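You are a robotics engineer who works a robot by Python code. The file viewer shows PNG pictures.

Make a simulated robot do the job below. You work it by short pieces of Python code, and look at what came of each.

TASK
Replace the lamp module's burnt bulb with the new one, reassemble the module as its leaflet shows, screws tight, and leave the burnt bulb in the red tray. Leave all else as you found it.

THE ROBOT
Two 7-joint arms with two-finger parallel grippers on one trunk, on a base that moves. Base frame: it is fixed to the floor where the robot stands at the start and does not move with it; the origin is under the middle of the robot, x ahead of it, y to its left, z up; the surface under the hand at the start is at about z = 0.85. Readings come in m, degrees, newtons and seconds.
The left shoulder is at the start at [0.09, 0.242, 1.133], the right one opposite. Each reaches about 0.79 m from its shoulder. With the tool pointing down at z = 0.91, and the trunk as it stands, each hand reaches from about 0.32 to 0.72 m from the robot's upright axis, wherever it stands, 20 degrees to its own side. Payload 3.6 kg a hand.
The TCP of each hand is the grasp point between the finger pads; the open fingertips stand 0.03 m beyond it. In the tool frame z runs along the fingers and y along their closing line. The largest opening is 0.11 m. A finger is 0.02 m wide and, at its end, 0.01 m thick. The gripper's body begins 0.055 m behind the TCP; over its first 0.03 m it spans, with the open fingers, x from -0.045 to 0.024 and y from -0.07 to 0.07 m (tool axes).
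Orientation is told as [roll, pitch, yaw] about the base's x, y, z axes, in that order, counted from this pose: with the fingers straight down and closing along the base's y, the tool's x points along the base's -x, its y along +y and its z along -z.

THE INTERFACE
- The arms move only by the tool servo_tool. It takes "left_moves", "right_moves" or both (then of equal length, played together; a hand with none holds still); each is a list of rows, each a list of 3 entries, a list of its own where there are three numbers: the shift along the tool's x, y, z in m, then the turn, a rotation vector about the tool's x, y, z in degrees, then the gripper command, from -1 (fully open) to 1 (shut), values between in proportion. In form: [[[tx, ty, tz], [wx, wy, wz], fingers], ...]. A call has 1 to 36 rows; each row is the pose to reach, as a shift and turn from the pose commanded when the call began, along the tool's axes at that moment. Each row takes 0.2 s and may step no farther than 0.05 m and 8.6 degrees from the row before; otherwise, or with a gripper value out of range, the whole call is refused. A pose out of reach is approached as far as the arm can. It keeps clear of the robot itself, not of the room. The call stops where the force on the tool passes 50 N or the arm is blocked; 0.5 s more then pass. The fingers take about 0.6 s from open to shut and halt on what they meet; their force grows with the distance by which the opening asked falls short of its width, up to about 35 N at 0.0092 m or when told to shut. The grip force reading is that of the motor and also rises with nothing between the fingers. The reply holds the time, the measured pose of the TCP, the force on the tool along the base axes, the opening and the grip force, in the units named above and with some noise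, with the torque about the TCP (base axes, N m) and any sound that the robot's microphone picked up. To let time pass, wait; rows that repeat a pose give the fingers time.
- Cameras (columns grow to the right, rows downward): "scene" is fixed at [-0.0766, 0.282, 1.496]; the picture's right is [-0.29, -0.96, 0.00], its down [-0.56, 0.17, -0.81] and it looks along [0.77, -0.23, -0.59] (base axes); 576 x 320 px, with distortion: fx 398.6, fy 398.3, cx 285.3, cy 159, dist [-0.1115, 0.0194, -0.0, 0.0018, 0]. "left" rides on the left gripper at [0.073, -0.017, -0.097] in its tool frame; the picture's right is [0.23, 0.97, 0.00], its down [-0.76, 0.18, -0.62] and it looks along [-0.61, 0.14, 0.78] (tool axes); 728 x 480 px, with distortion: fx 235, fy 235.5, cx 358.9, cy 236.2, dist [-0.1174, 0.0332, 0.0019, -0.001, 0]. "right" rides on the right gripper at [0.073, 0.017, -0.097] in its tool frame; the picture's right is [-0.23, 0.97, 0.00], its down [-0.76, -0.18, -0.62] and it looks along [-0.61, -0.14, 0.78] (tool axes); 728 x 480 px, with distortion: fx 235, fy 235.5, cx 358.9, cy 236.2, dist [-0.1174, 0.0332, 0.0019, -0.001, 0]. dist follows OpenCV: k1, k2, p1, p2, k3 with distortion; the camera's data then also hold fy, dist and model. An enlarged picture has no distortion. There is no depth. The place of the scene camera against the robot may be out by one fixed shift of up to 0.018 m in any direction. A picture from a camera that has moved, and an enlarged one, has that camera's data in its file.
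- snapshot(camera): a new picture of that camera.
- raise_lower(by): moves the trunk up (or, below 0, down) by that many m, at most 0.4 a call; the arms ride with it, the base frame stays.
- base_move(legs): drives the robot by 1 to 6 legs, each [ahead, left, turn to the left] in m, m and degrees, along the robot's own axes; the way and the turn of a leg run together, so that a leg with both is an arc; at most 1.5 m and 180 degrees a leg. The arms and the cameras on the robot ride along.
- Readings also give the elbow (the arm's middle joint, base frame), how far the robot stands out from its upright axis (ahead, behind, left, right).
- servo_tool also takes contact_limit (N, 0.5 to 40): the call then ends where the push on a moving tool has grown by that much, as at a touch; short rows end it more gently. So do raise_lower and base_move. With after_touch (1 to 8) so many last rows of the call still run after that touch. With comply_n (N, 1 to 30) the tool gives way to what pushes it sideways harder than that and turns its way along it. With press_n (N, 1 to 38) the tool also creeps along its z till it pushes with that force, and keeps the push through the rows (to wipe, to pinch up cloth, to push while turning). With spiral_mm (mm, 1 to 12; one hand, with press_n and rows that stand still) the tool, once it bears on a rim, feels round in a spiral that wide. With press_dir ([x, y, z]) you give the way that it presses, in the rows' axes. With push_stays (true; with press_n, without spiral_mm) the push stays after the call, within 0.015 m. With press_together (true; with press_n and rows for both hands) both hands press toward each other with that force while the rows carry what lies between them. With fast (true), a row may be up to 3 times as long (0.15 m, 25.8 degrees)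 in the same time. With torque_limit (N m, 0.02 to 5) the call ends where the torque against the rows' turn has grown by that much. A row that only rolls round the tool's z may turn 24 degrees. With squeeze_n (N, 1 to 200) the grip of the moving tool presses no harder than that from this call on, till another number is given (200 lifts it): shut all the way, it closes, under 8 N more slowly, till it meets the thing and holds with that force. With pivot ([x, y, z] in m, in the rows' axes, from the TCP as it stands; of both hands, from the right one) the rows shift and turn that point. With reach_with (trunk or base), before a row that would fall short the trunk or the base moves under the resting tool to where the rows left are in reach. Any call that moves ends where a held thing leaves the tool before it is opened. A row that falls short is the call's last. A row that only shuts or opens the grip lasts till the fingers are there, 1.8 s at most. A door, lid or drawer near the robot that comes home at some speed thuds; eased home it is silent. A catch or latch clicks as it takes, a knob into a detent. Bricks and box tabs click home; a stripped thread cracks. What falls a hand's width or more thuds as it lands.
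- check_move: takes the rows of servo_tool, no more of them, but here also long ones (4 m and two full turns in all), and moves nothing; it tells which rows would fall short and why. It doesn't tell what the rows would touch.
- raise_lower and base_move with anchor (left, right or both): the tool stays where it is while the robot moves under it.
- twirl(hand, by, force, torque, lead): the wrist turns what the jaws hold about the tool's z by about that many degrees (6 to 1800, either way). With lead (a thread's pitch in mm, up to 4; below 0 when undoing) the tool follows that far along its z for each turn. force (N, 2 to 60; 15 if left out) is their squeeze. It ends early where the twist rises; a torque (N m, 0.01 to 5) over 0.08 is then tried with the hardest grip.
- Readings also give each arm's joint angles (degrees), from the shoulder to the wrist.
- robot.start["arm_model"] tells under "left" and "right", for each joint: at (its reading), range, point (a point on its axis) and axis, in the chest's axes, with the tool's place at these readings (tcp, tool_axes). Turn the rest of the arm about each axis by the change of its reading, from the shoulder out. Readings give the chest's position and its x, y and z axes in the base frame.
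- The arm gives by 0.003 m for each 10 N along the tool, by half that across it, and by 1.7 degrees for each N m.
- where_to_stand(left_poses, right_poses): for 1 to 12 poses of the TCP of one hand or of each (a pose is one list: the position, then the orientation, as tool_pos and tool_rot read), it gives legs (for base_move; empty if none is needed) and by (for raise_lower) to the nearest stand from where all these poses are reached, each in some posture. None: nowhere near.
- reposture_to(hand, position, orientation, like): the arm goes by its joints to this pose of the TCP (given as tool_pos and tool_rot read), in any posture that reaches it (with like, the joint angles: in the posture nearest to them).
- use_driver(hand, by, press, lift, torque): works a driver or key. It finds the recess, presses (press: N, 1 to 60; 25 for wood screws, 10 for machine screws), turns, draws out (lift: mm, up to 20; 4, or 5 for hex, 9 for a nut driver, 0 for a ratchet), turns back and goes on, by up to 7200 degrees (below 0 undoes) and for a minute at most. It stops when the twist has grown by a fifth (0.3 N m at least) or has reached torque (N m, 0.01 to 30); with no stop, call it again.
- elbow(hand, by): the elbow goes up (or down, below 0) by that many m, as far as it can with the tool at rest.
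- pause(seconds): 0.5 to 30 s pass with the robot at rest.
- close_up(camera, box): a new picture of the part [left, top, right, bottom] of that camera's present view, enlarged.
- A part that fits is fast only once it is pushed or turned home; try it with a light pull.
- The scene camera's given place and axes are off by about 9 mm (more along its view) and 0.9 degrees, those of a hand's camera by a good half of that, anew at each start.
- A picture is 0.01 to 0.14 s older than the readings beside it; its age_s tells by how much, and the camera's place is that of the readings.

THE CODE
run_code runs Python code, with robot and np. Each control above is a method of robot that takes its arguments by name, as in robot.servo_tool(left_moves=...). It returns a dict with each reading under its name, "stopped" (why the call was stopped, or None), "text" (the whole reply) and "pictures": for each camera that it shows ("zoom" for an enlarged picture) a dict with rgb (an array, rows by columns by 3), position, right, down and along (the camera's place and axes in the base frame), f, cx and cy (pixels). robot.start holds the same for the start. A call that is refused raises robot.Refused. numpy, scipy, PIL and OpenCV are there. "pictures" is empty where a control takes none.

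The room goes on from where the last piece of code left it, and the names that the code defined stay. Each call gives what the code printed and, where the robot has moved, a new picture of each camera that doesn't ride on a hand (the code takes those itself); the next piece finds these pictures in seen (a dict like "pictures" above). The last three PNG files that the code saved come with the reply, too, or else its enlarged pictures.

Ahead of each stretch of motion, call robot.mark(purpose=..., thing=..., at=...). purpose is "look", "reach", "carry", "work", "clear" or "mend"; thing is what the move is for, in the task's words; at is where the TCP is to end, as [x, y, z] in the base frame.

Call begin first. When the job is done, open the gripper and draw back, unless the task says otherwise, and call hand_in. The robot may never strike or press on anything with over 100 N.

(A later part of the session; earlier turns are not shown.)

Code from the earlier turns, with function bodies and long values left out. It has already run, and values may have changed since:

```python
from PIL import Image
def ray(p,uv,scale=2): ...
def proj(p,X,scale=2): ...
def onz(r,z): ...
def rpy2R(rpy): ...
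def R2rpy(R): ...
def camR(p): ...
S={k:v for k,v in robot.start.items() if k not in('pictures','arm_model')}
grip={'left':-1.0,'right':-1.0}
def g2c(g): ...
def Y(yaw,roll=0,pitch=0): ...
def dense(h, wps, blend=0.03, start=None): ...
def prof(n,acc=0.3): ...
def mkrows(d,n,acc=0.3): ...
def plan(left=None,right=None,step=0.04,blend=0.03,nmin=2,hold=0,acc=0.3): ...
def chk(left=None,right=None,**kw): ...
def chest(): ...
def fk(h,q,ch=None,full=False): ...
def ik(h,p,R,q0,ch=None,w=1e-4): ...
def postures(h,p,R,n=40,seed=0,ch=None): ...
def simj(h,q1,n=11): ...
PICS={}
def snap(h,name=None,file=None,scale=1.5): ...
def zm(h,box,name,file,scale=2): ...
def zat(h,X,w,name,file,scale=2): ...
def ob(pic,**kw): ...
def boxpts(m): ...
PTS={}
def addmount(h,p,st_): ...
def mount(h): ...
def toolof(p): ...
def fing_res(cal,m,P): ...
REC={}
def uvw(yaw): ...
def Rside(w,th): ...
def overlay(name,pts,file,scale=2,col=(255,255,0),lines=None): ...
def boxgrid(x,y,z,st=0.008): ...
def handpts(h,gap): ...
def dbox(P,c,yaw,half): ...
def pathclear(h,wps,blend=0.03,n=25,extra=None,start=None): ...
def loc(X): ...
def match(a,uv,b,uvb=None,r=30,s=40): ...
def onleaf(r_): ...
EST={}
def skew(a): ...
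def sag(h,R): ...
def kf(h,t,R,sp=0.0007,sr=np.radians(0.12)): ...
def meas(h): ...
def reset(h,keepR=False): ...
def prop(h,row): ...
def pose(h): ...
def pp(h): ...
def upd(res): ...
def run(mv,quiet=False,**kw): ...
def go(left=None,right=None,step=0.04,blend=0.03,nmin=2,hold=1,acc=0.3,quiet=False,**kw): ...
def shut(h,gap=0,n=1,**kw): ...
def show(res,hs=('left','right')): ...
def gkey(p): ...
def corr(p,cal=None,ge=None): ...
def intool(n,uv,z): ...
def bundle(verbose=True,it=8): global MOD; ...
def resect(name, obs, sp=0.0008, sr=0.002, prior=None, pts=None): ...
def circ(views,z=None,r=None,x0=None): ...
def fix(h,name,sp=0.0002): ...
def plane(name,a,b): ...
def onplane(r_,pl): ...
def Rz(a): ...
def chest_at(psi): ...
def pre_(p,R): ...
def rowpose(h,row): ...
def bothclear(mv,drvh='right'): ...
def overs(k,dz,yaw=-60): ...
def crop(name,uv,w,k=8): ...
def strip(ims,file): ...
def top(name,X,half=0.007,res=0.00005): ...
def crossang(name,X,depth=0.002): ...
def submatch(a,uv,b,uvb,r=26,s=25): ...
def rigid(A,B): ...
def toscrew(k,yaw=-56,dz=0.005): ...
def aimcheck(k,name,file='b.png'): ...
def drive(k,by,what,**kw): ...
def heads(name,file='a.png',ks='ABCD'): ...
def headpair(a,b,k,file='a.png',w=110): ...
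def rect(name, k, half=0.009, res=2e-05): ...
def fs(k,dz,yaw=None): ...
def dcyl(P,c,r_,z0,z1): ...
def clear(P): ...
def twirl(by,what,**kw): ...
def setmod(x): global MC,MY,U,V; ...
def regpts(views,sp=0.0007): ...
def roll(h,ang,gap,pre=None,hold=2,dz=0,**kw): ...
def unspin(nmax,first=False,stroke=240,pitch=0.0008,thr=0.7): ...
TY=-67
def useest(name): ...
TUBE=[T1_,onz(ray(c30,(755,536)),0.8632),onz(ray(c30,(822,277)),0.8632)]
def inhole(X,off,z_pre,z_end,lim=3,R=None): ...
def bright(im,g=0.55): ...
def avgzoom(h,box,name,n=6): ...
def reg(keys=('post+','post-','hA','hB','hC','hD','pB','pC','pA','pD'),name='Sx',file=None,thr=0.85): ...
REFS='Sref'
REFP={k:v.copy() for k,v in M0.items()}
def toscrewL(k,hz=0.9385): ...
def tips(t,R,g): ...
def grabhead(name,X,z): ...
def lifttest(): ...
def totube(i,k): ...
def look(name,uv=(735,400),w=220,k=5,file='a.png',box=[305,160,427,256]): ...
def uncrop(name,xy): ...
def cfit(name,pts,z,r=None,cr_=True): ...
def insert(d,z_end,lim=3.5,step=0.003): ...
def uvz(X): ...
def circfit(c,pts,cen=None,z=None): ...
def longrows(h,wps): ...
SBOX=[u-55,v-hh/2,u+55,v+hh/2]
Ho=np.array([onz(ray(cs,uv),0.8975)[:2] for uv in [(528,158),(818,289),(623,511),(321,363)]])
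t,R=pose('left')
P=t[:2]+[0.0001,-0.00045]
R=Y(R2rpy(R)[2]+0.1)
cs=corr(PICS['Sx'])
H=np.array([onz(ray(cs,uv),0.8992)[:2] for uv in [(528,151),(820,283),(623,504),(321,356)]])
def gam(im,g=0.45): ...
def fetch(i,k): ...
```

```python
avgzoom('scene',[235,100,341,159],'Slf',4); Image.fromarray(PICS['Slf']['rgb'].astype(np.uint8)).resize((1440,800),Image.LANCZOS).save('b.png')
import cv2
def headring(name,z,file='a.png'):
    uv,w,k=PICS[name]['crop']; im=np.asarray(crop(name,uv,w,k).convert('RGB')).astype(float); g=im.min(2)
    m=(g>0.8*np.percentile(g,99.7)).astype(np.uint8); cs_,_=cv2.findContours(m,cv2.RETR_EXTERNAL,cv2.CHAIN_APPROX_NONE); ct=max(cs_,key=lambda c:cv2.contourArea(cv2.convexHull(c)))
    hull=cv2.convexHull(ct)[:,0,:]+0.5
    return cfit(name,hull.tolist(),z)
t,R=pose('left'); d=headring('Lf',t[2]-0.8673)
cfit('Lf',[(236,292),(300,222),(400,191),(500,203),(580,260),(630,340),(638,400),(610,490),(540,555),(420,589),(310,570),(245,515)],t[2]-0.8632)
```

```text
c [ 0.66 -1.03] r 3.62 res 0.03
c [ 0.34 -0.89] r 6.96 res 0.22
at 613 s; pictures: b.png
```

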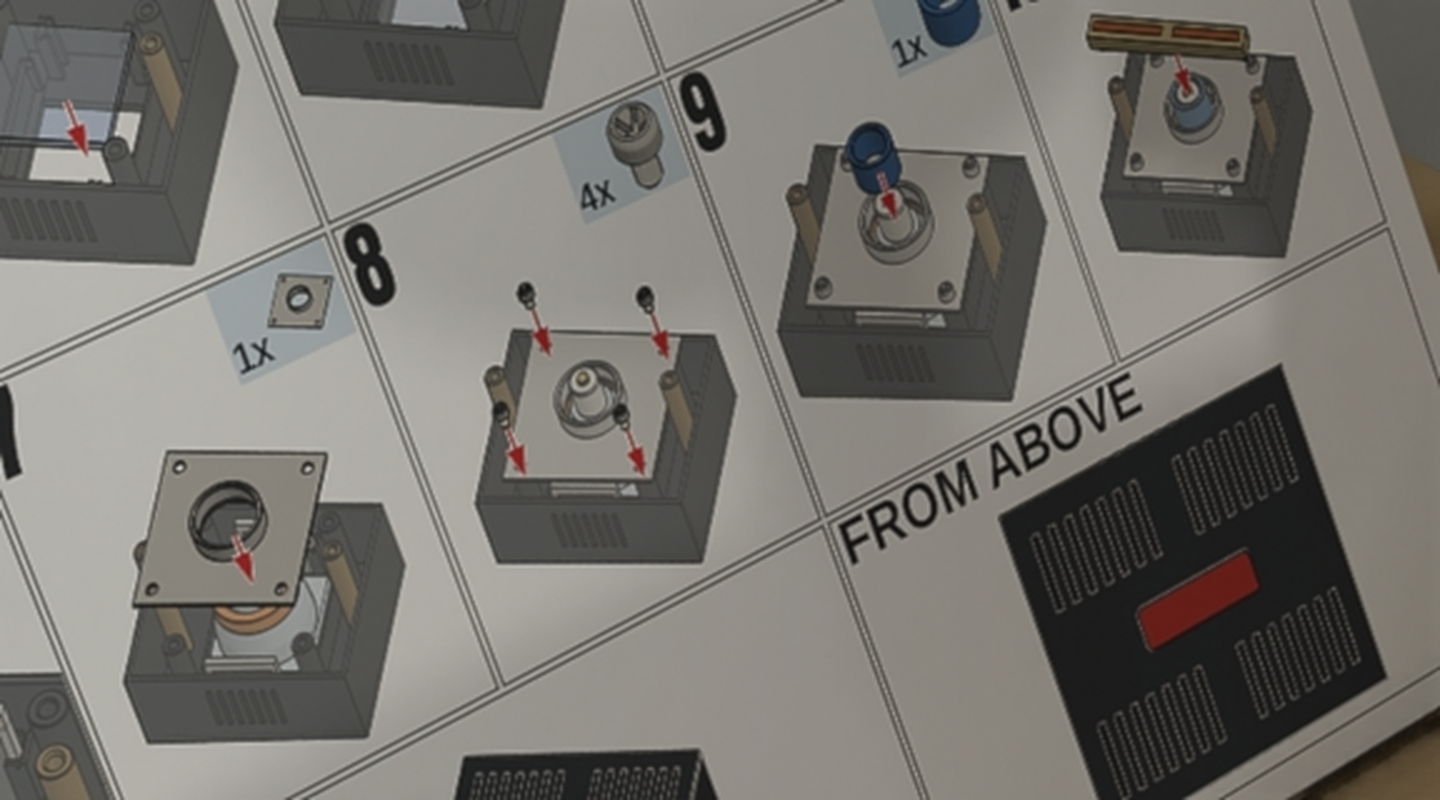

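```python
SYI=64.0
def pick(d,k):
    t,R=pose('left'); xy=(t+R@np.r_[np.array(d)/1000,0])[:2]
    go(left=[([*xy,0.8940],R,0.0145)],step=0.005,hold=0,quiet=True,nmin=3); print('F',S['left_ft_force'])
    res=shut('left',0.004,squeeze_n=200,quiet=True); print('gap',res['left_finger_gap'],res['left_grip_force'],res['left_tool_pos'])
    if not 0.007<res['left_finger_gap']<0.009: return False
    X=PTS['o'+k]; robot.mark(purpose='carry',thing='screw %s, to its hole in the plate'%k,at=[*X[:2],0.9325])
    go(left=[([*xy,0.905],R)],step=0.006,hold=0,quiet=True,acc=0.1)
    go(left=[([*(xy+[0,-0.005]),0.968],Y(TY)),([0.27,0.33,0.985],Y(-30)),([*X[:2],0.978],Y(SYI)),([*X[:2],0.941],Y(SYI))],step=0.043,blend=0.022,acc=0.25,hold=2)
    look('Lh',file='a.png'); print(S['left_finger_gap'])
pick((0.55,-0.97),'C')
```

```text
F [-0.6, -0.9, 0.2]
gap 0.0121 31.3 [0.2022, 0.4686, 0.8933]
at 615 s; pictures: scene
```

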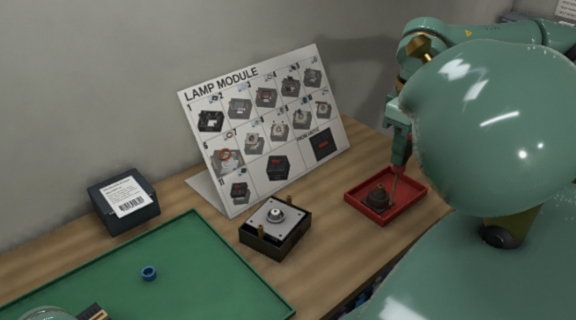

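```python
look('Lg',file='a.png',k=4); pp('left'); print(S['left_ft_force'],S.get('left_mean force'))
```

```text
left est [0.2029 0.469  0.8935] [  0.09  -0.06 -67.  ] sd [0.33 0.32 0.33]
[-1.6, -0.8, 1.9] [-0.28, 0.03, 0.57]
at 615 s; pictures: a.png
```

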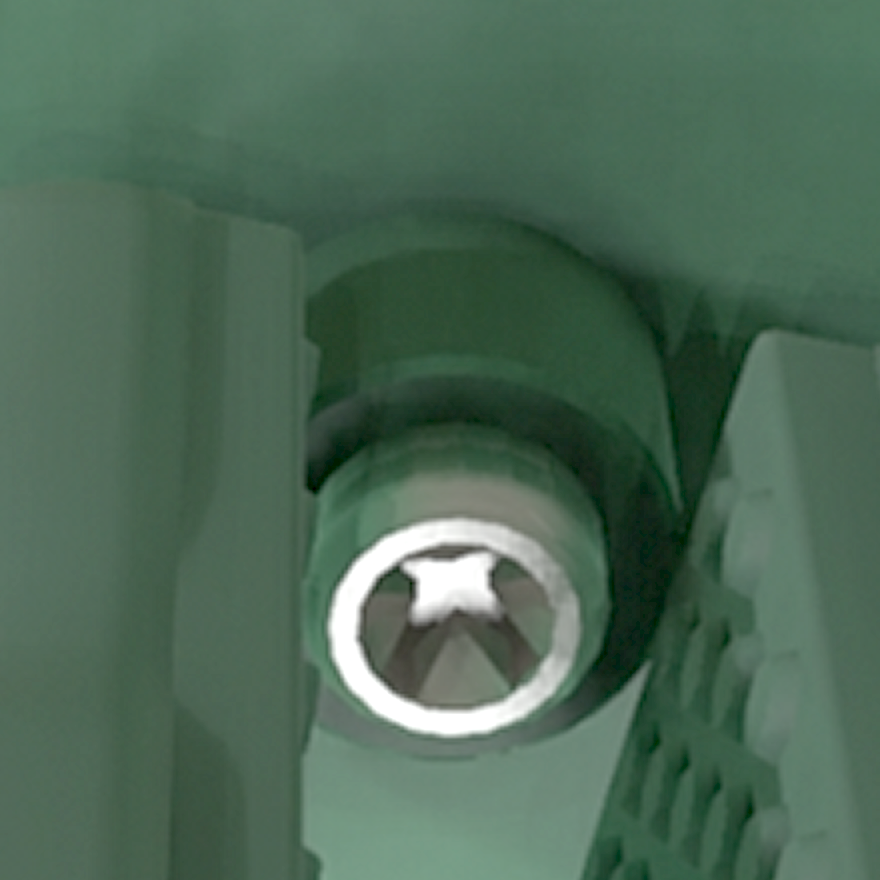

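```python
def pick(d,k,z=0.8948,down=True):
    t,R=pose('left'); xy=(t+R@np.r_[np.array(d)/1000,0])[:2]
    go(left=[([*xy,z],R,0.0155)],step=0.005,hold=0,quiet=True,nmin=3); print('F',S['left_ft_force'])
    res=shut('left',0.004,squeeze_n=200,quiet=True); print('gap',res['left_finger_gap'],res['left_grip_force'],res['left_tool_pos'])
    look('Lg',file='b.png',k=4)
    if not 0.007<res['left_finger_gap']<0.009: return False
    REC['pick'+k]=pose('left')
    X=PTS['o'+k]; robot.mark(purpose='carry',thing='screw %s, to its hole in the plate'%k,at=[*X[:2],0.9333])
    go(left=[([*xy,0.906],R)],step=0.006,hold=0,quiet=True,acc=0.1)
    go(left=[([*(xy+[0,-0.005]),0.968],Y(TY)),([0.27,0.33,0.985],Y(-30)),([*X[:2],0.978],Y(SYI)),([*X[:2],0.9415],Y(SYI))],step=0.043,blend=0.022,acc=0.25,hold=2)
    look('Lh',file='a.png'); print(S['left_finger_gap'])
robot.mark(purpose='mend',thing='screw C: pinch its head, not the tube',at=[0.2029,0.469,0.8946])
shut('left',0.0155,quiet=True)
pick((0,0),'C',z=pose('left')[0][2]+0.0011)
```

```text
F [-0.1, -0.1, 0.7]
gap 0.0079 13.7 [0.2035, 0.469, 0.8943]
t 623.6 stopped: None
left pos [0.4536, 0.1308, 0.941] rot [0.1, -0.2, 64.2] F [0.07, 0.14, 0.06] T [-0.01, -0.01, 0.02] gap 0.0078 gf 13.1 q [122, 8, -113, 94, 133, -82, 150]
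  innov mm [ 0.2 -0.8 -0.5] [-0.5 -0.3 -0.2] deg [0.22 0.   0.2 ]
left est [0.4534 0.1312 0.9412] [ 0.06 -0.17 64.14] sd [0.38 0.37 0.39]
0.0078
at 624 s; pictures: scene, b.png, a.png
```

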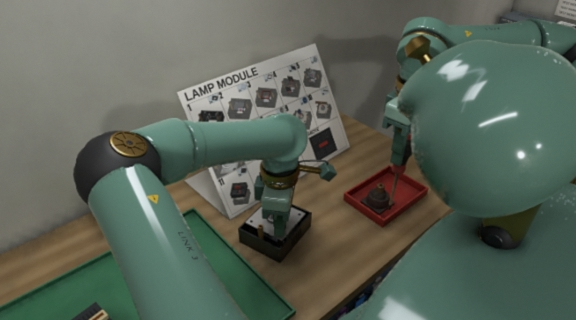

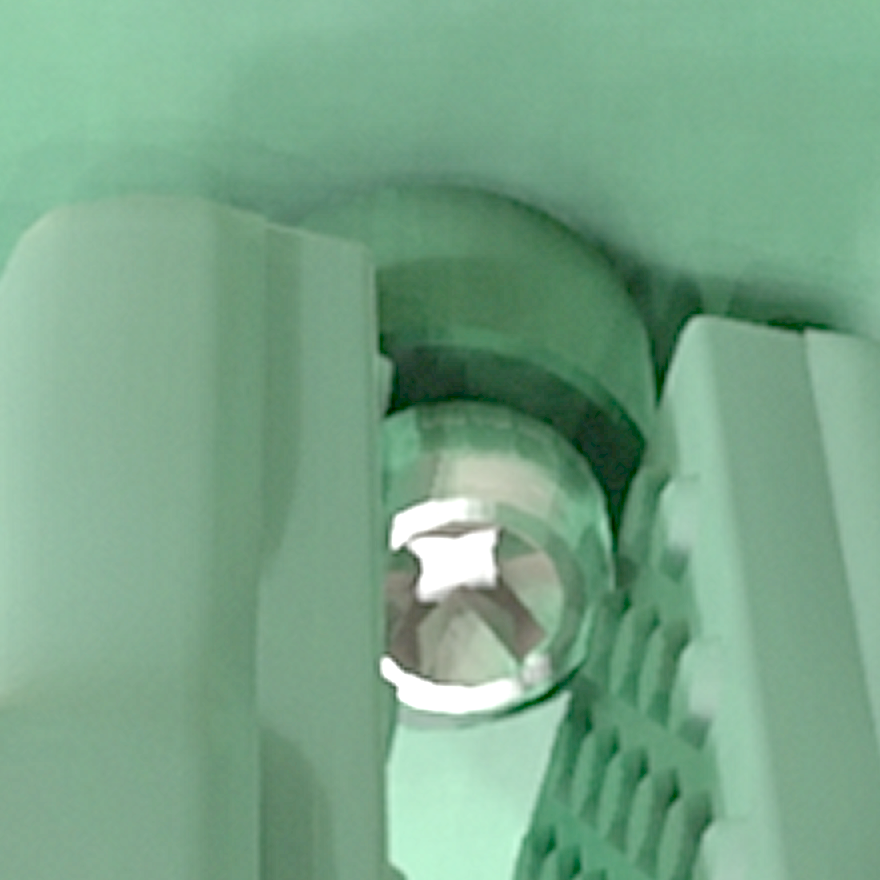

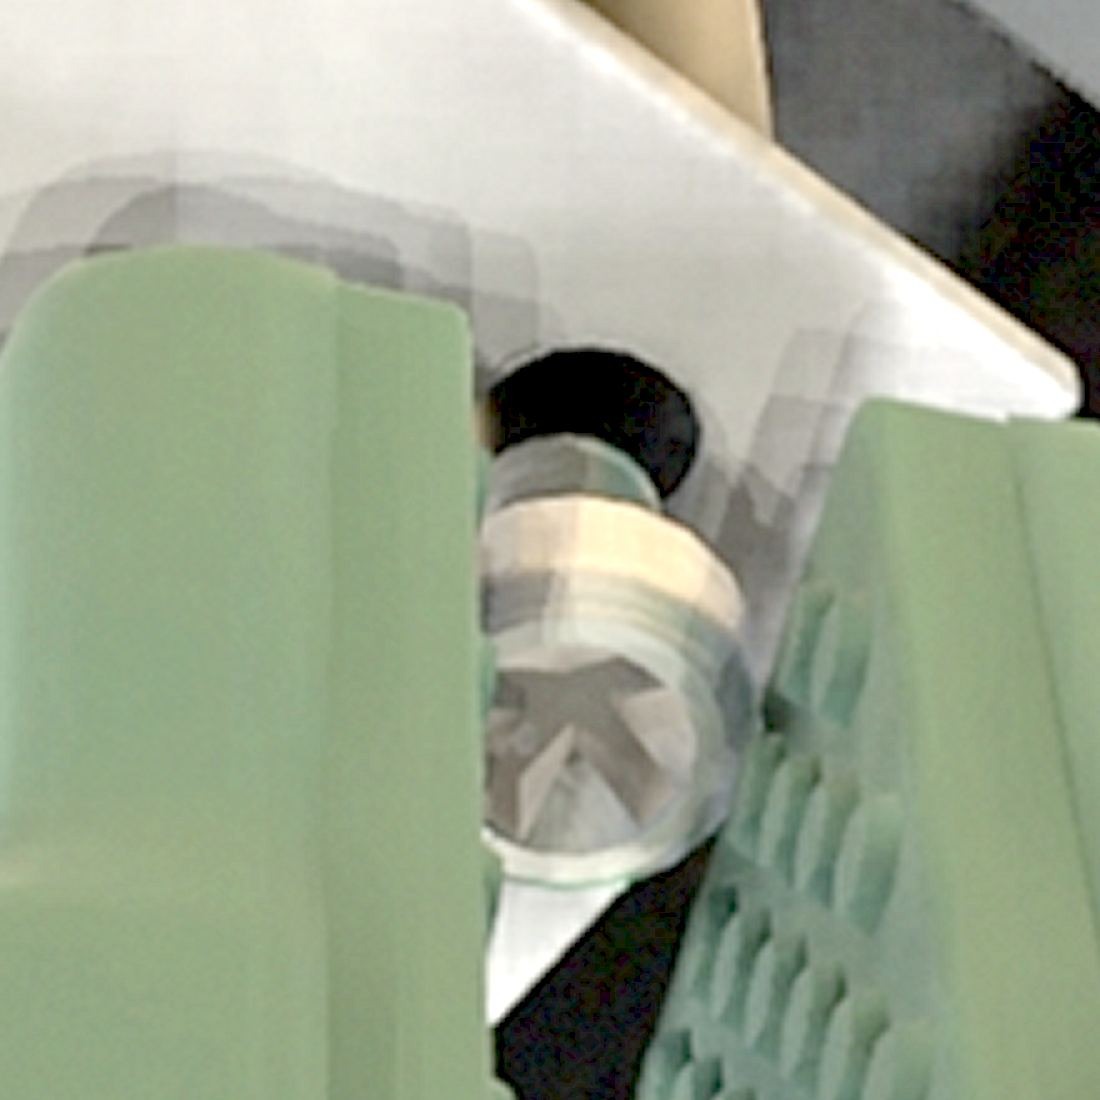

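```python
t,R=pose('left')
a=cfit('Lh',[(490,390),(530,360),(580,347),(630,355),(675,385),(699,430),(690,470),(668,497)],t[2]-0.899)
h=cfit('Lh',[(500,637),(560,618),(630,632),(690,675),(722,750),(700,825),(640,870),(570,884),(505,873)],0.0268)
e=cfit('Lh',[(492,458),(525,439),(570,433),(615,448),(648,478),(662,508)],0.0382,2.36)
print('pred hole',(R.T@(PTS['oC']-t))[:2]*1000)
avgzoom('scene',[268,228,296,244],'Sc',4); im=gam(Image.fromarray(PICS['Sc']['rgb'].astype(np.uint8)).resize((1152,640),Image.LANCZOS),0.6); im.save('b.png')
```

```text
c [0.69 0.73] r 2.78 res 0.14
c [ 0.61 -0.07] r 3.58 res 0.09
c [0.62 0.08] r 2.36 res 0.11
pred hole [-0.2019  0.062 ]
at 624 s; pictures: b.png
```

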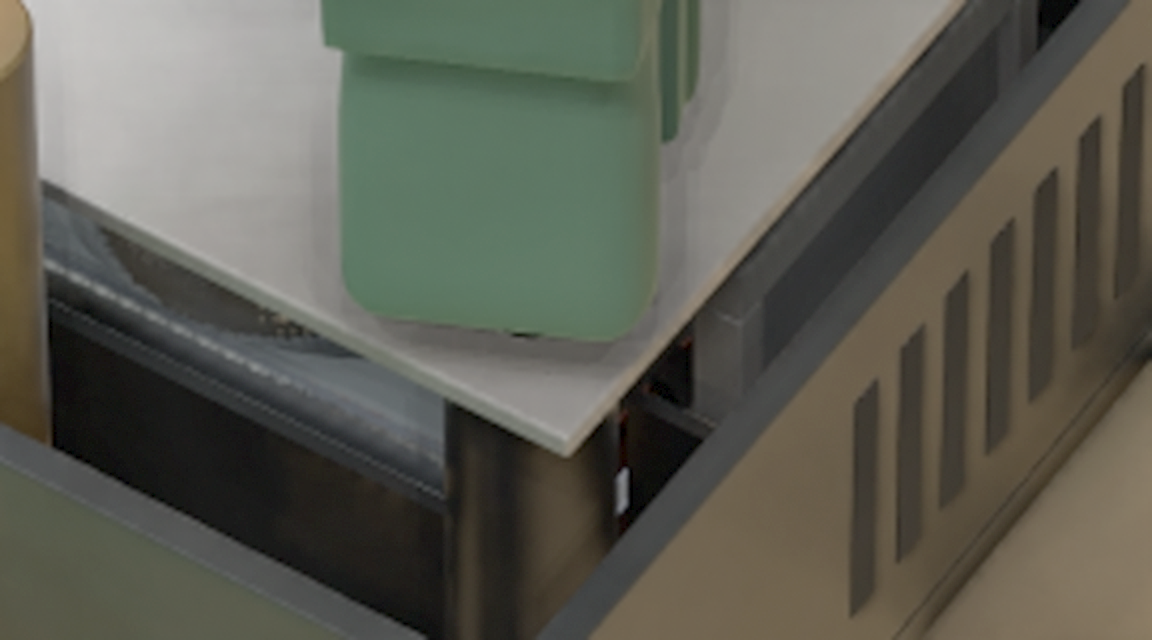

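```python
res=insert((0.1,0.7),0.931,lim=3,step=0.002); look('Lh2',file='a.png',k=4); pp('left')
```

```text
t 625.5 stopped: stopped in row 7 (left hand): the force on the tool changed by as much as was asked; the commanded pose now lies on the row's line, as far along as the tool got
left pos [0.4531, 0.1318, 0.9338] rot [0.1, -0.3, 64.0] F [0.1, 0.2, -0.4] T [-0.02, 0.02, -0.02] gap 0.0078 gf 13.4 q [121, 8, -114, 95, 132, -82, 150]
  | stopped in row 7 (left hand): the force on the tool changed by as much as was asked; the commanded pose now lies on the row's line, as far along as the tool got
left est [0.4529 0.132  0.9341] [ 0.05 -0.32 64.1 ] sd [0.49 0.49 0.49]
left est [0.4529 0.132  0.9341] [ 0.05 -0.32 64.1 ] sd [0.49 0.49 0.49]
at 625 s; pictures: scene, a.png
```

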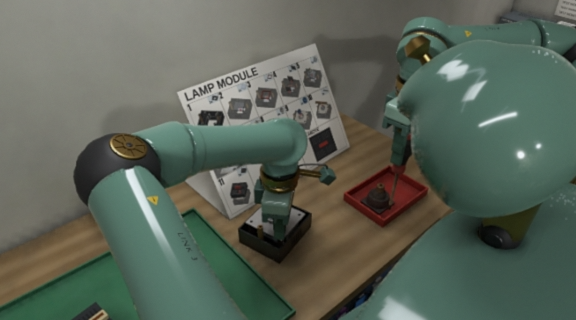

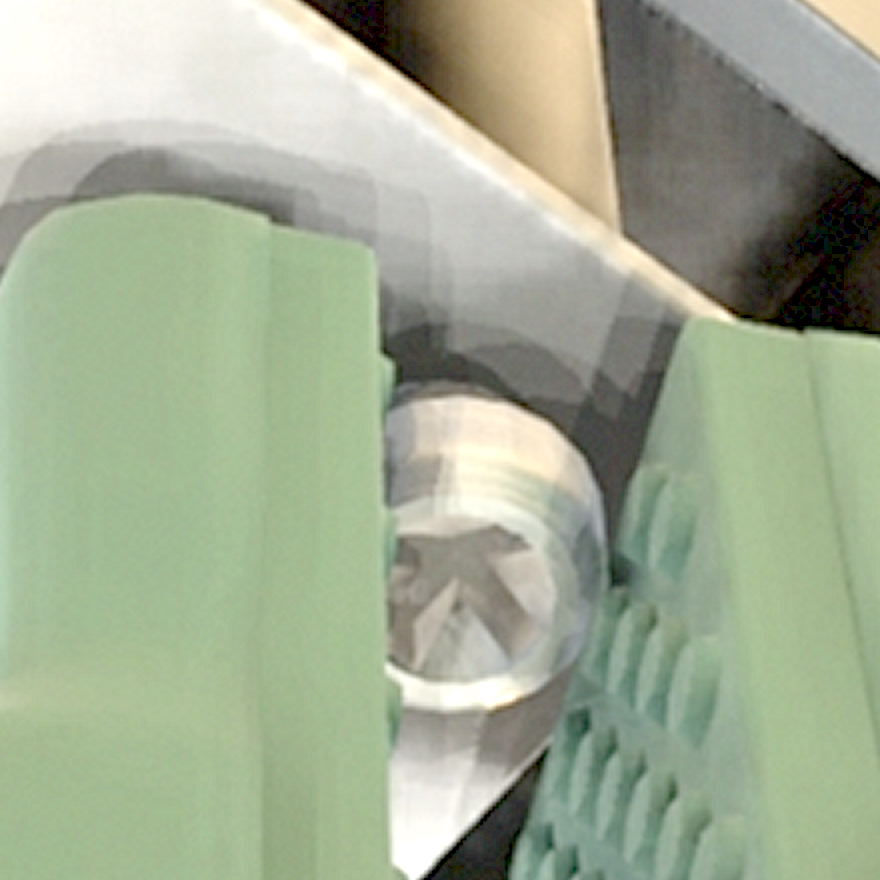

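```python
def screwin(ang,off=(0,0),push=0.0006,pre=True,hold=3,pitch=0.0008,**kw):
    h='left'; n=int(np.ceil(abs(ang)/23.9)); us=prof(n,0.12)
    while np.max(np.diff(np.r_[0,us]))*abs(ang)>23.95: n+=1; us=prof(n,0.12)
    c=g2c(0.004); o=np.r_[np.array(off)/1000,0]; rows=[[[0,0,0],[0,0,0],c]] if pre else []
    if push: rows+=[[[0,0,push],[0,0,0],c]]
    for u in us: rows.append([(o-Rz(u*ang)@o+[0,0,push+pitch*u*ang/360]).tolist(),[0,0,float(u*ang)],c])
    rows+=[rows[-1]]*hold
    e=EST[h]; res=upd(robot.servo_tool(left_moves=rows,squeeze_n=200,**kw)); grip[h]=c
    if res['stopped']: print('STOP',res['stopped']); reset(h)
    else: e['p']=e['p']+e['R']@np.array(rows[-1][0]); e['R']=e['R']@Rz(ang)
    print('in',ang,'t',res['time'],'z',round(EST[h]['p'][2],4),'pos',res[h+'_tool_pos'],'yaw',res[h+'_tool_rot'][2],'F',res.get(h+'_mean force'),'T',res[h+'_torque'],'gap',res[h+'_finger_gap'],'gf',res[h+'_grip_force'],[l_ for l_ in res['text'].split('\n') if l_.startswith('heard')])
    return res
robot.mark(purpose='work',thing='screw C, turn it in by hand',at=[*PTS['oC'][:2],0.931])
try: screwin(260,off=(0.6,0),push=0.0006,pre=False)
except robot.Refused as ex: print('refused',ex)
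look('Lh2',file='a.png',k=4)
```

```text
in 260 t 628.9 z 0.933 pos [0.4516, 0.1301, 0.9334] yaw 164.2 F [0.91, -0.58, 1.96] T [0.0, -0.01, -0.01] gap 0.0078 gf 12.7 []
at 629 s; pictures: scene, a.png
```

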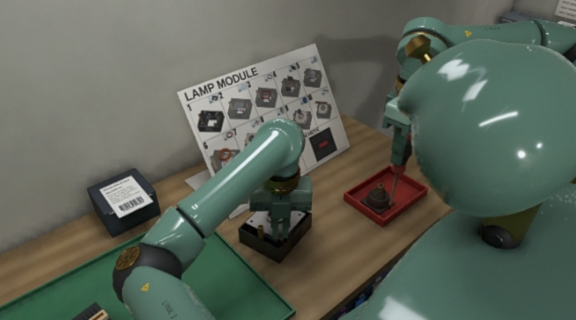

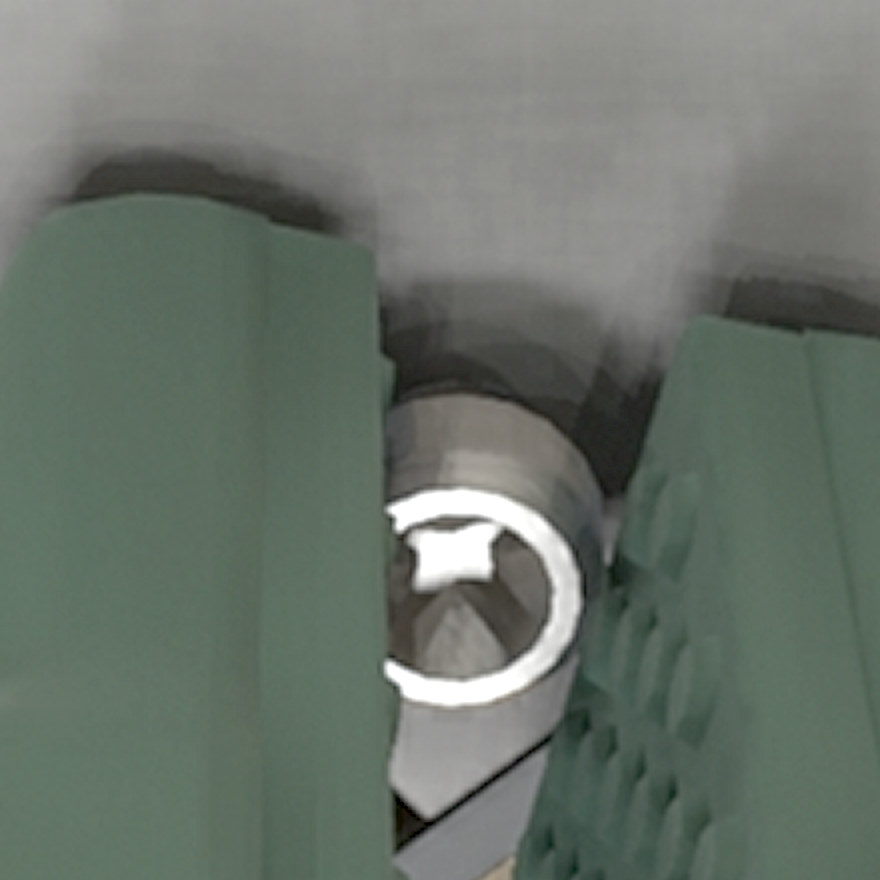

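```python
def back(ang,d=(0,0,0),gap=0.0145):
    h='left'; n=int(np.ceil(abs(ang)/23.9)); us=prof(n,0.12)
    while np.max(np.diff(np.r_[0,us]))*abs(ang)>23.95: n+=1; us=prof(n,0.12)
    c=g2c(gap); d=np.array(d,float)/1000; rows=[[[0,0,0],[0,0,0],c]]+[[(u*d).tolist(),[0,0,float(-u*ang)],c] for u in us]
    e=EST[h]; res=upd(robot.servo_tool(left_moves=rows)); grip[h]=c
    if res['stopped']: print('STOP',res['stopped']); reset(h)
    else: e['p']=e['p']+e['R']@d; e['R']=e['R']@Rz(-ang)
    return res
def strokes(n,d0=(0,0,0),ang=260):
    for i in range(n):
        if back(ang,d0 if i==0 else (0,0,0))['stopped']: break
        res=screwin(ang,push=0,hold=3)
        if res['stopped'] or not 0.007<res['left_finger_gap']<0.009: break
strokes(2,(0.6,0,0)); look('Lh2',file='a.png',k=4); reg(file='b.png')
```

```text
in 260 t 636.1 z 0.9324 pos [0.4514, 0.1307, 0.9317] yaw 164.2 F [0.76, 0.26, -0.1] T [0.03, -0.01, 0.0] gap 0.008 gf 16.6 []
in 260 t 643.3 z 0.9318 pos [0.4522, 0.1303, 0.9312] yaw 164.3 F [0.89, 1.08, 1.97] T [-0.01, 0.01, -0.03] gap 0.0082 gf 13.9 []
module shift mm [-1.01  0.99] turn 4.67 ['post-', 'hB', 'hD', 'pB'] res 0.25
at 643 s; pictures: scene, a.png, b.png
```

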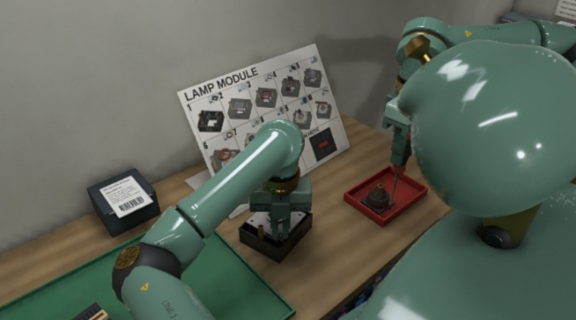

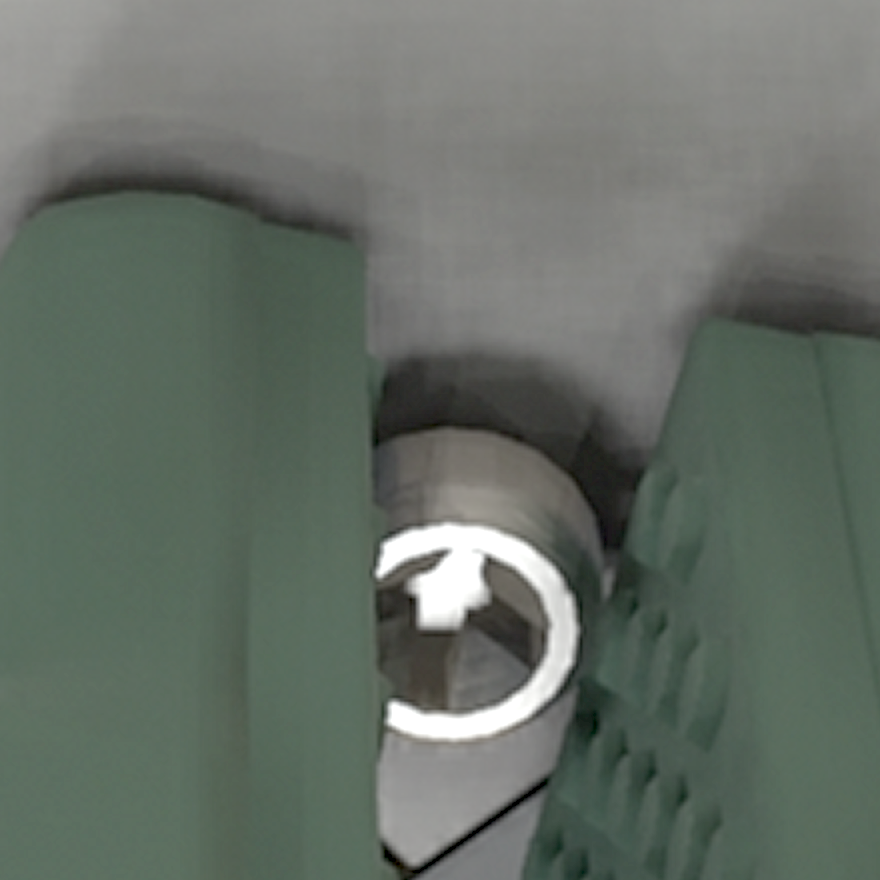

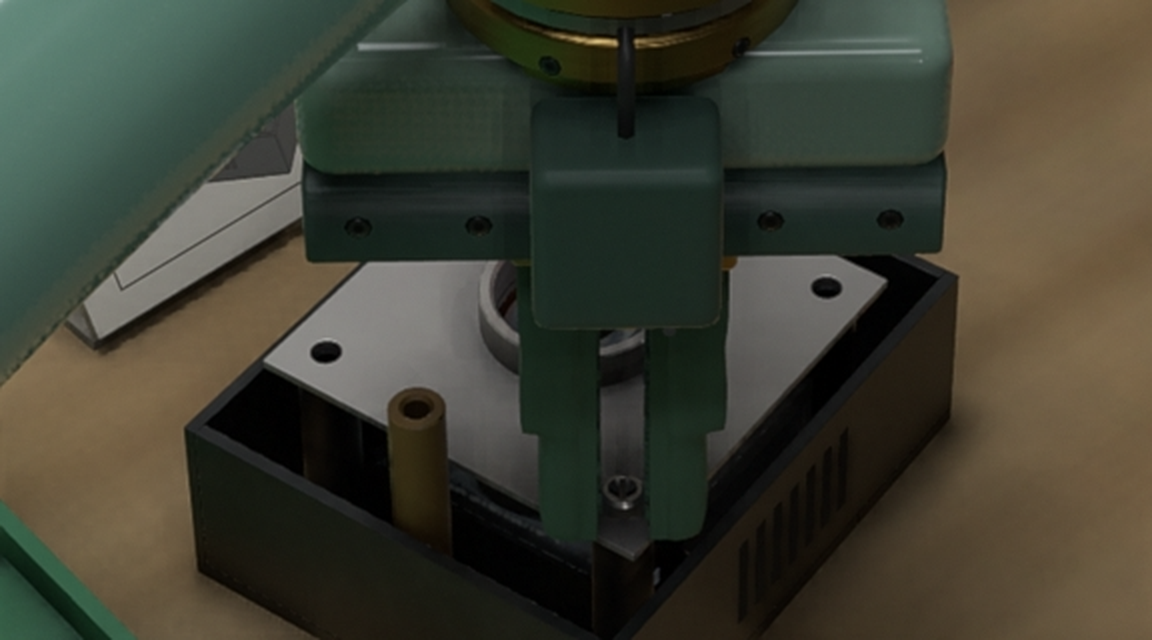

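```python
def zof(c,uv,xy):
    r=ray(c,uv); zs=np.linspace(0.895,0.915,401); e=[np.linalg.norm(onz(r,z)[:2]-xy[:2]) for z in zs]; return round(zs[np.argmin(e)],5),round(min(e)*1000,2)
cs=corr(PICS['Sx']); print(zof(cs,(623,491),PTS['sC']))
print(((np.array([onz(ray(cs,uv),0.8992)[:2] for uv in [(826,287),(326,351)]])-np.array([PTS['oB'][:2],PTS['oD'][:2]]))*1000).round(2))
avgzoom('scene',[268,228,296,244],'Sc',6); im=gam(Image.fromarray(PICS['Sc']['rgb'].astype(np.uint8)).resize((1152,640),Image.LANCZOS),0.6); im.save('b.png')
```

```text
(np.float64(0.90395), np.float64(0.45))
[[ 1.31 -0.36]
 [ 0.93 -0.14]]
at 643 s; pictures: b.png
```

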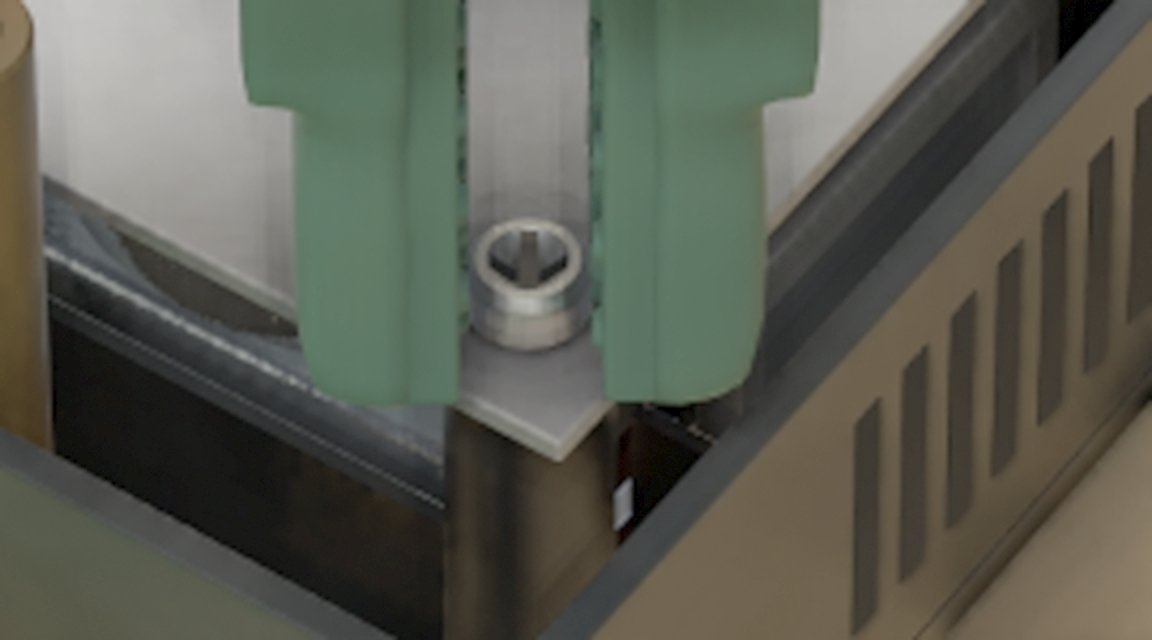

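```python
zm('left',[182,40,546,280],'L77','a.png'); useest('L77'); overlay('L77',[PTS[k] for k in ['oA','oB','oD','hA','hB','hC','hD','post+','post-','pA','pB','pC','pD']],'a.png'); gam(Image.open('a.png'),0.6).save('a.png')
avgzoom('scene',SBOX,'Sx',4); overlay('Sx',[PTS[k] for k in ['hA','hB','hC','hD','post+','post-','pA','pB','pC','pD']]+[PTS['o'+k]+[0,0,0.0017] for k in 'ABD'],'b.png'); gam(Image.open('b.png'),0.6).save('b.png')
```

```text
at 643 s; pictures: a.png, b.png
```

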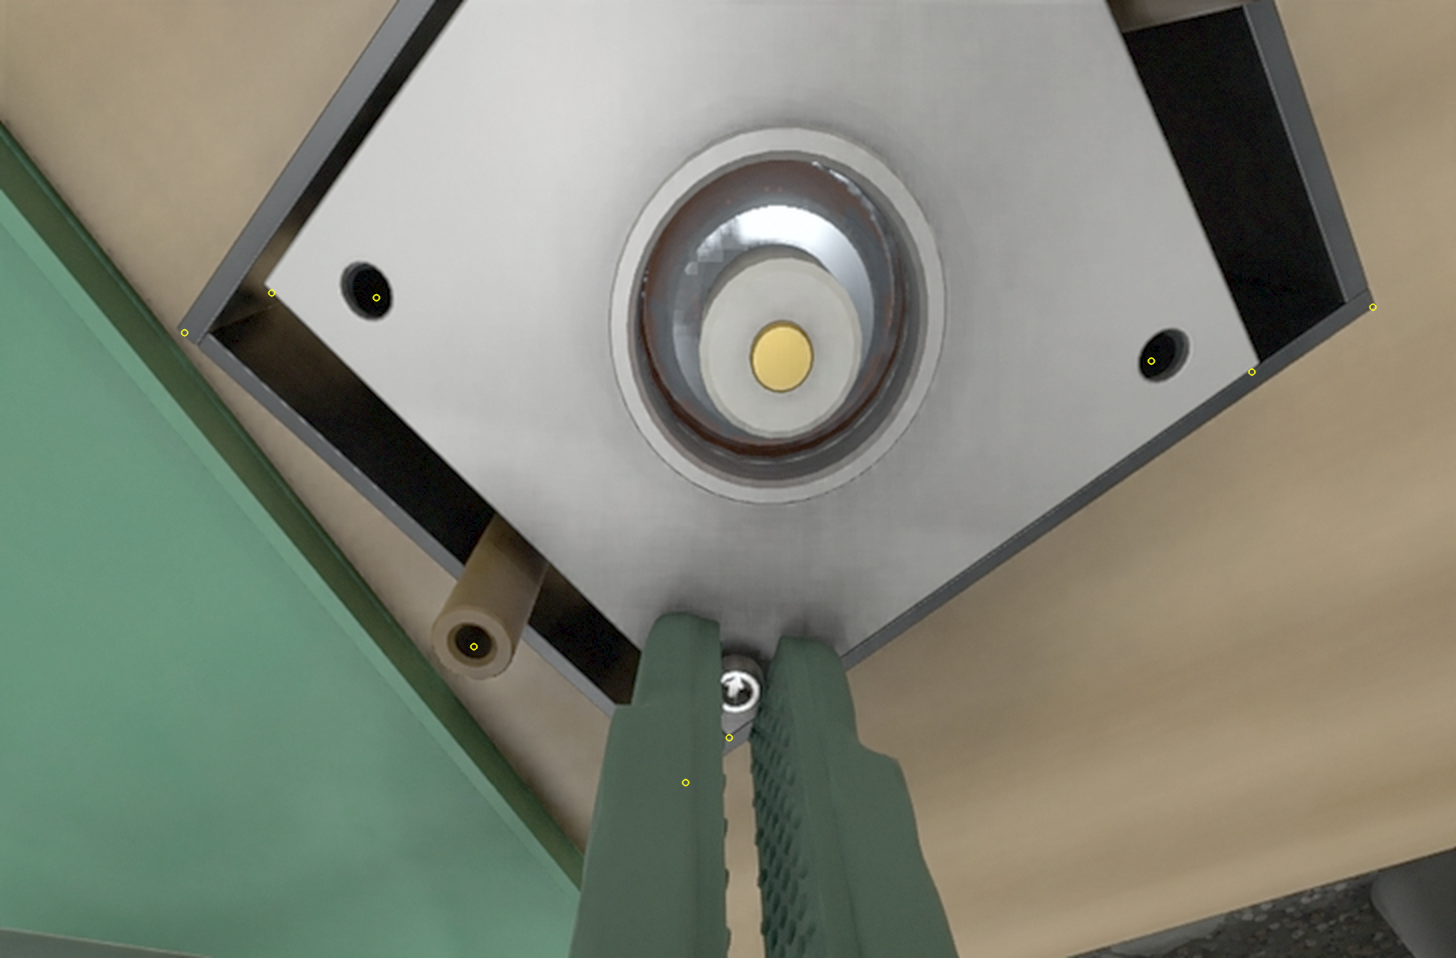

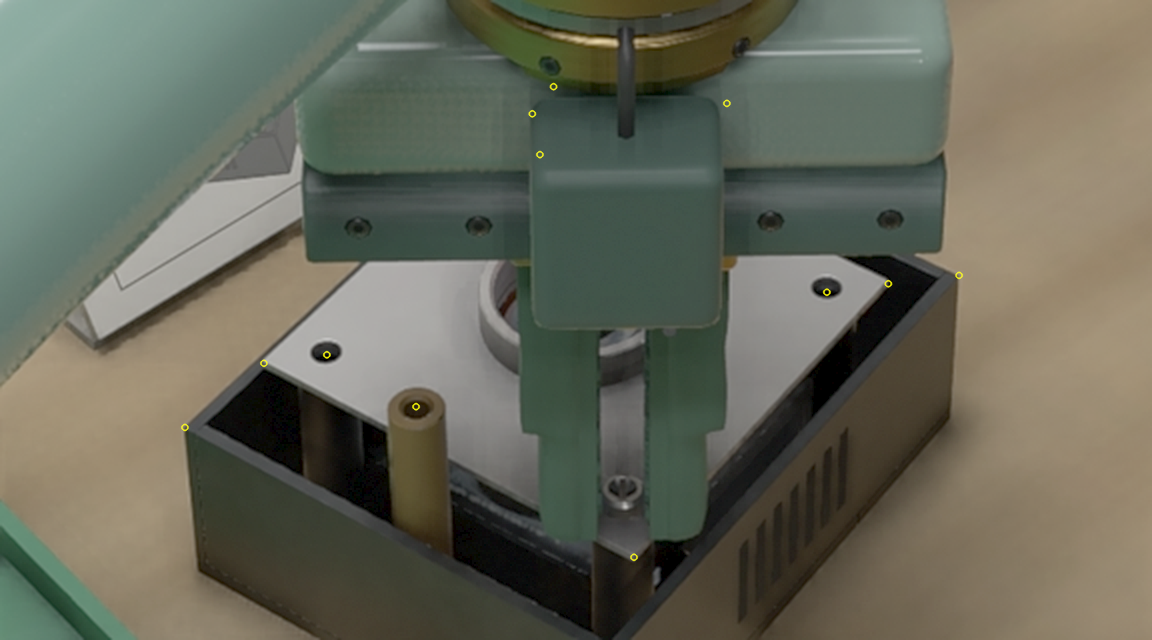

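```python
cs=corr(PICS['Sc']); pc=onz(ray(cs,(556,447)),0.8994); print(uvz(pc),uvz(PTS['pC']),uvz(PTS['sC']))
print(zof(cs,(528,260),PTS['sC']),zof(cs,(528,260),PTS['sC']+pc-PTS['pC']))
print(REFS,REFP['sC'],REFP['pC'],proj(corr(PICS[REFS]),REFP['sC']),proj(corr(PICS[REFS]),REFP['pC']),PICS[REFS]['f'],PICS['Sx']['f'])
a=gam(crop(REFS,proj(corr(PICS[REFS]),REFP['pC'])[0]-[0,35],130,5),0.6); b=gam(crop('Sx',proj(corr(PICS['Sx']),PTS['pC'])[0]-[0,35],130,5),0.6); strip([a,b],'a.png')
```

```text
[-44.5811 -44.8108   0.8994] [-44.6116 -45.0349   0.8994] [-35.8654 -35.8675   0.9033]
(np.float64(0.9044), np.float64(0.38)) (np.float64(0.90425), np.float64(0.55))
Sref [0.454  0.1349 0.9033] [0.4416 0.1372 0.8994] [[602.5583 490.7516]] [[609.8436 554.6062]] 2061.9 2061.9
at 643 s; pictures: a.png
```

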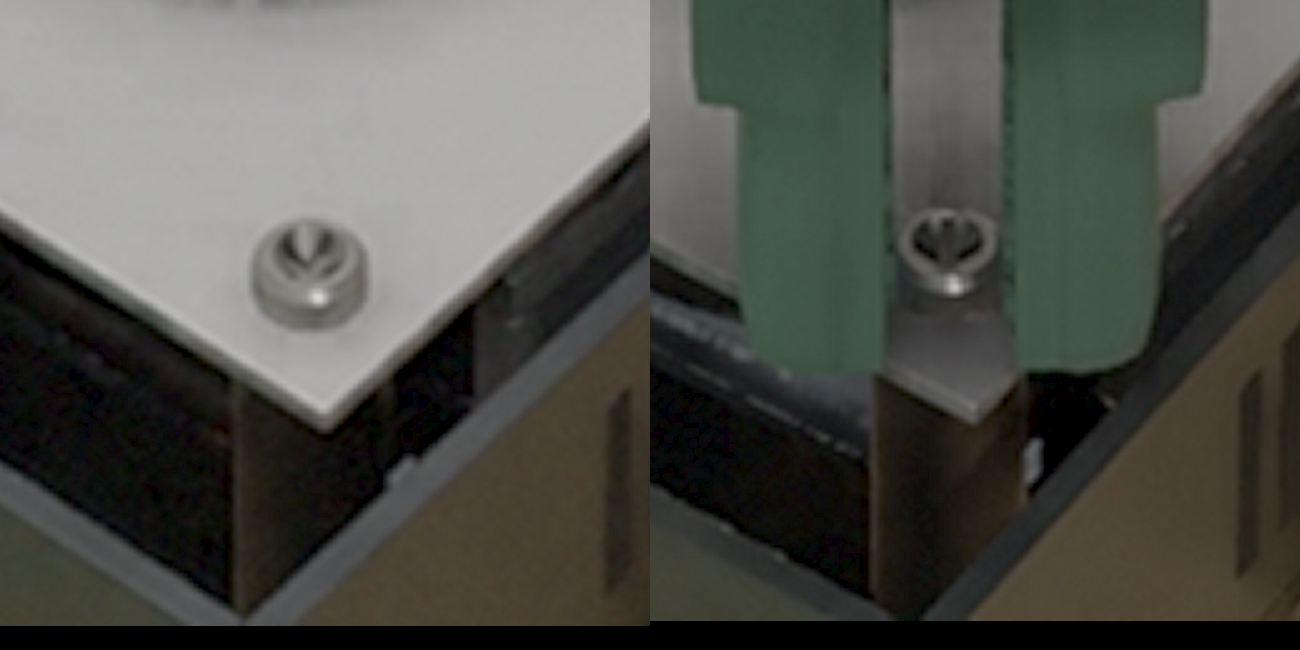

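```python
robot.mark(purpose='clear',thing='screw C, started in its thread',at=pose('left')[0].tolist())
shut('left',0.016,quiet=True); look('LC',file='c.png',k=3)
fetch(2,'A'); t,R=pose('left'); d=headring('Lf',t[2]-0.8676)
reg(); avgzoom('scene',SBOX,'Sx',4); overlay('Sx',[PTS[k] for k in ['hA','hB','hC','hD','post+','post-','pA','pB','pC','pD','sC']]+[PTS['o'+k]+[0,0,0.0022] for k in 'ABD'],'b.png'); gam(Image.open('b.png'),0.6).save('b.png')
```

```text
t 649.3 stopped: None
left pos [0.1738, 0.5371, 0.9026] rot [-0.1, -0.1, -66.8] F [-0.4, 0.7, 0.0] T [0.0, 0.02, 0.02] gap 0.016 gf 0.1 q [93, 104, -90, 127, 116, -98, -30]
  innov mm [-0.6  1.3 -0.4] [-1.1 -0.7 -0.2] deg [-0.13  0.05  0.2 ]
left est [0.1736 0.5361 0.9026] [ -0.08  -0.05 -66.85] sd [0.42 0.41 0.44]
c [-0.03  1.48] r 3.6 res 0.04
module shift mm [-1.02  0.97] turn 4.69 ['post+', 'post-', 'hB', 'hD', 'pB'] res 0.24
at 649 s; pictures: scene, c.png, a.png, b.png
```

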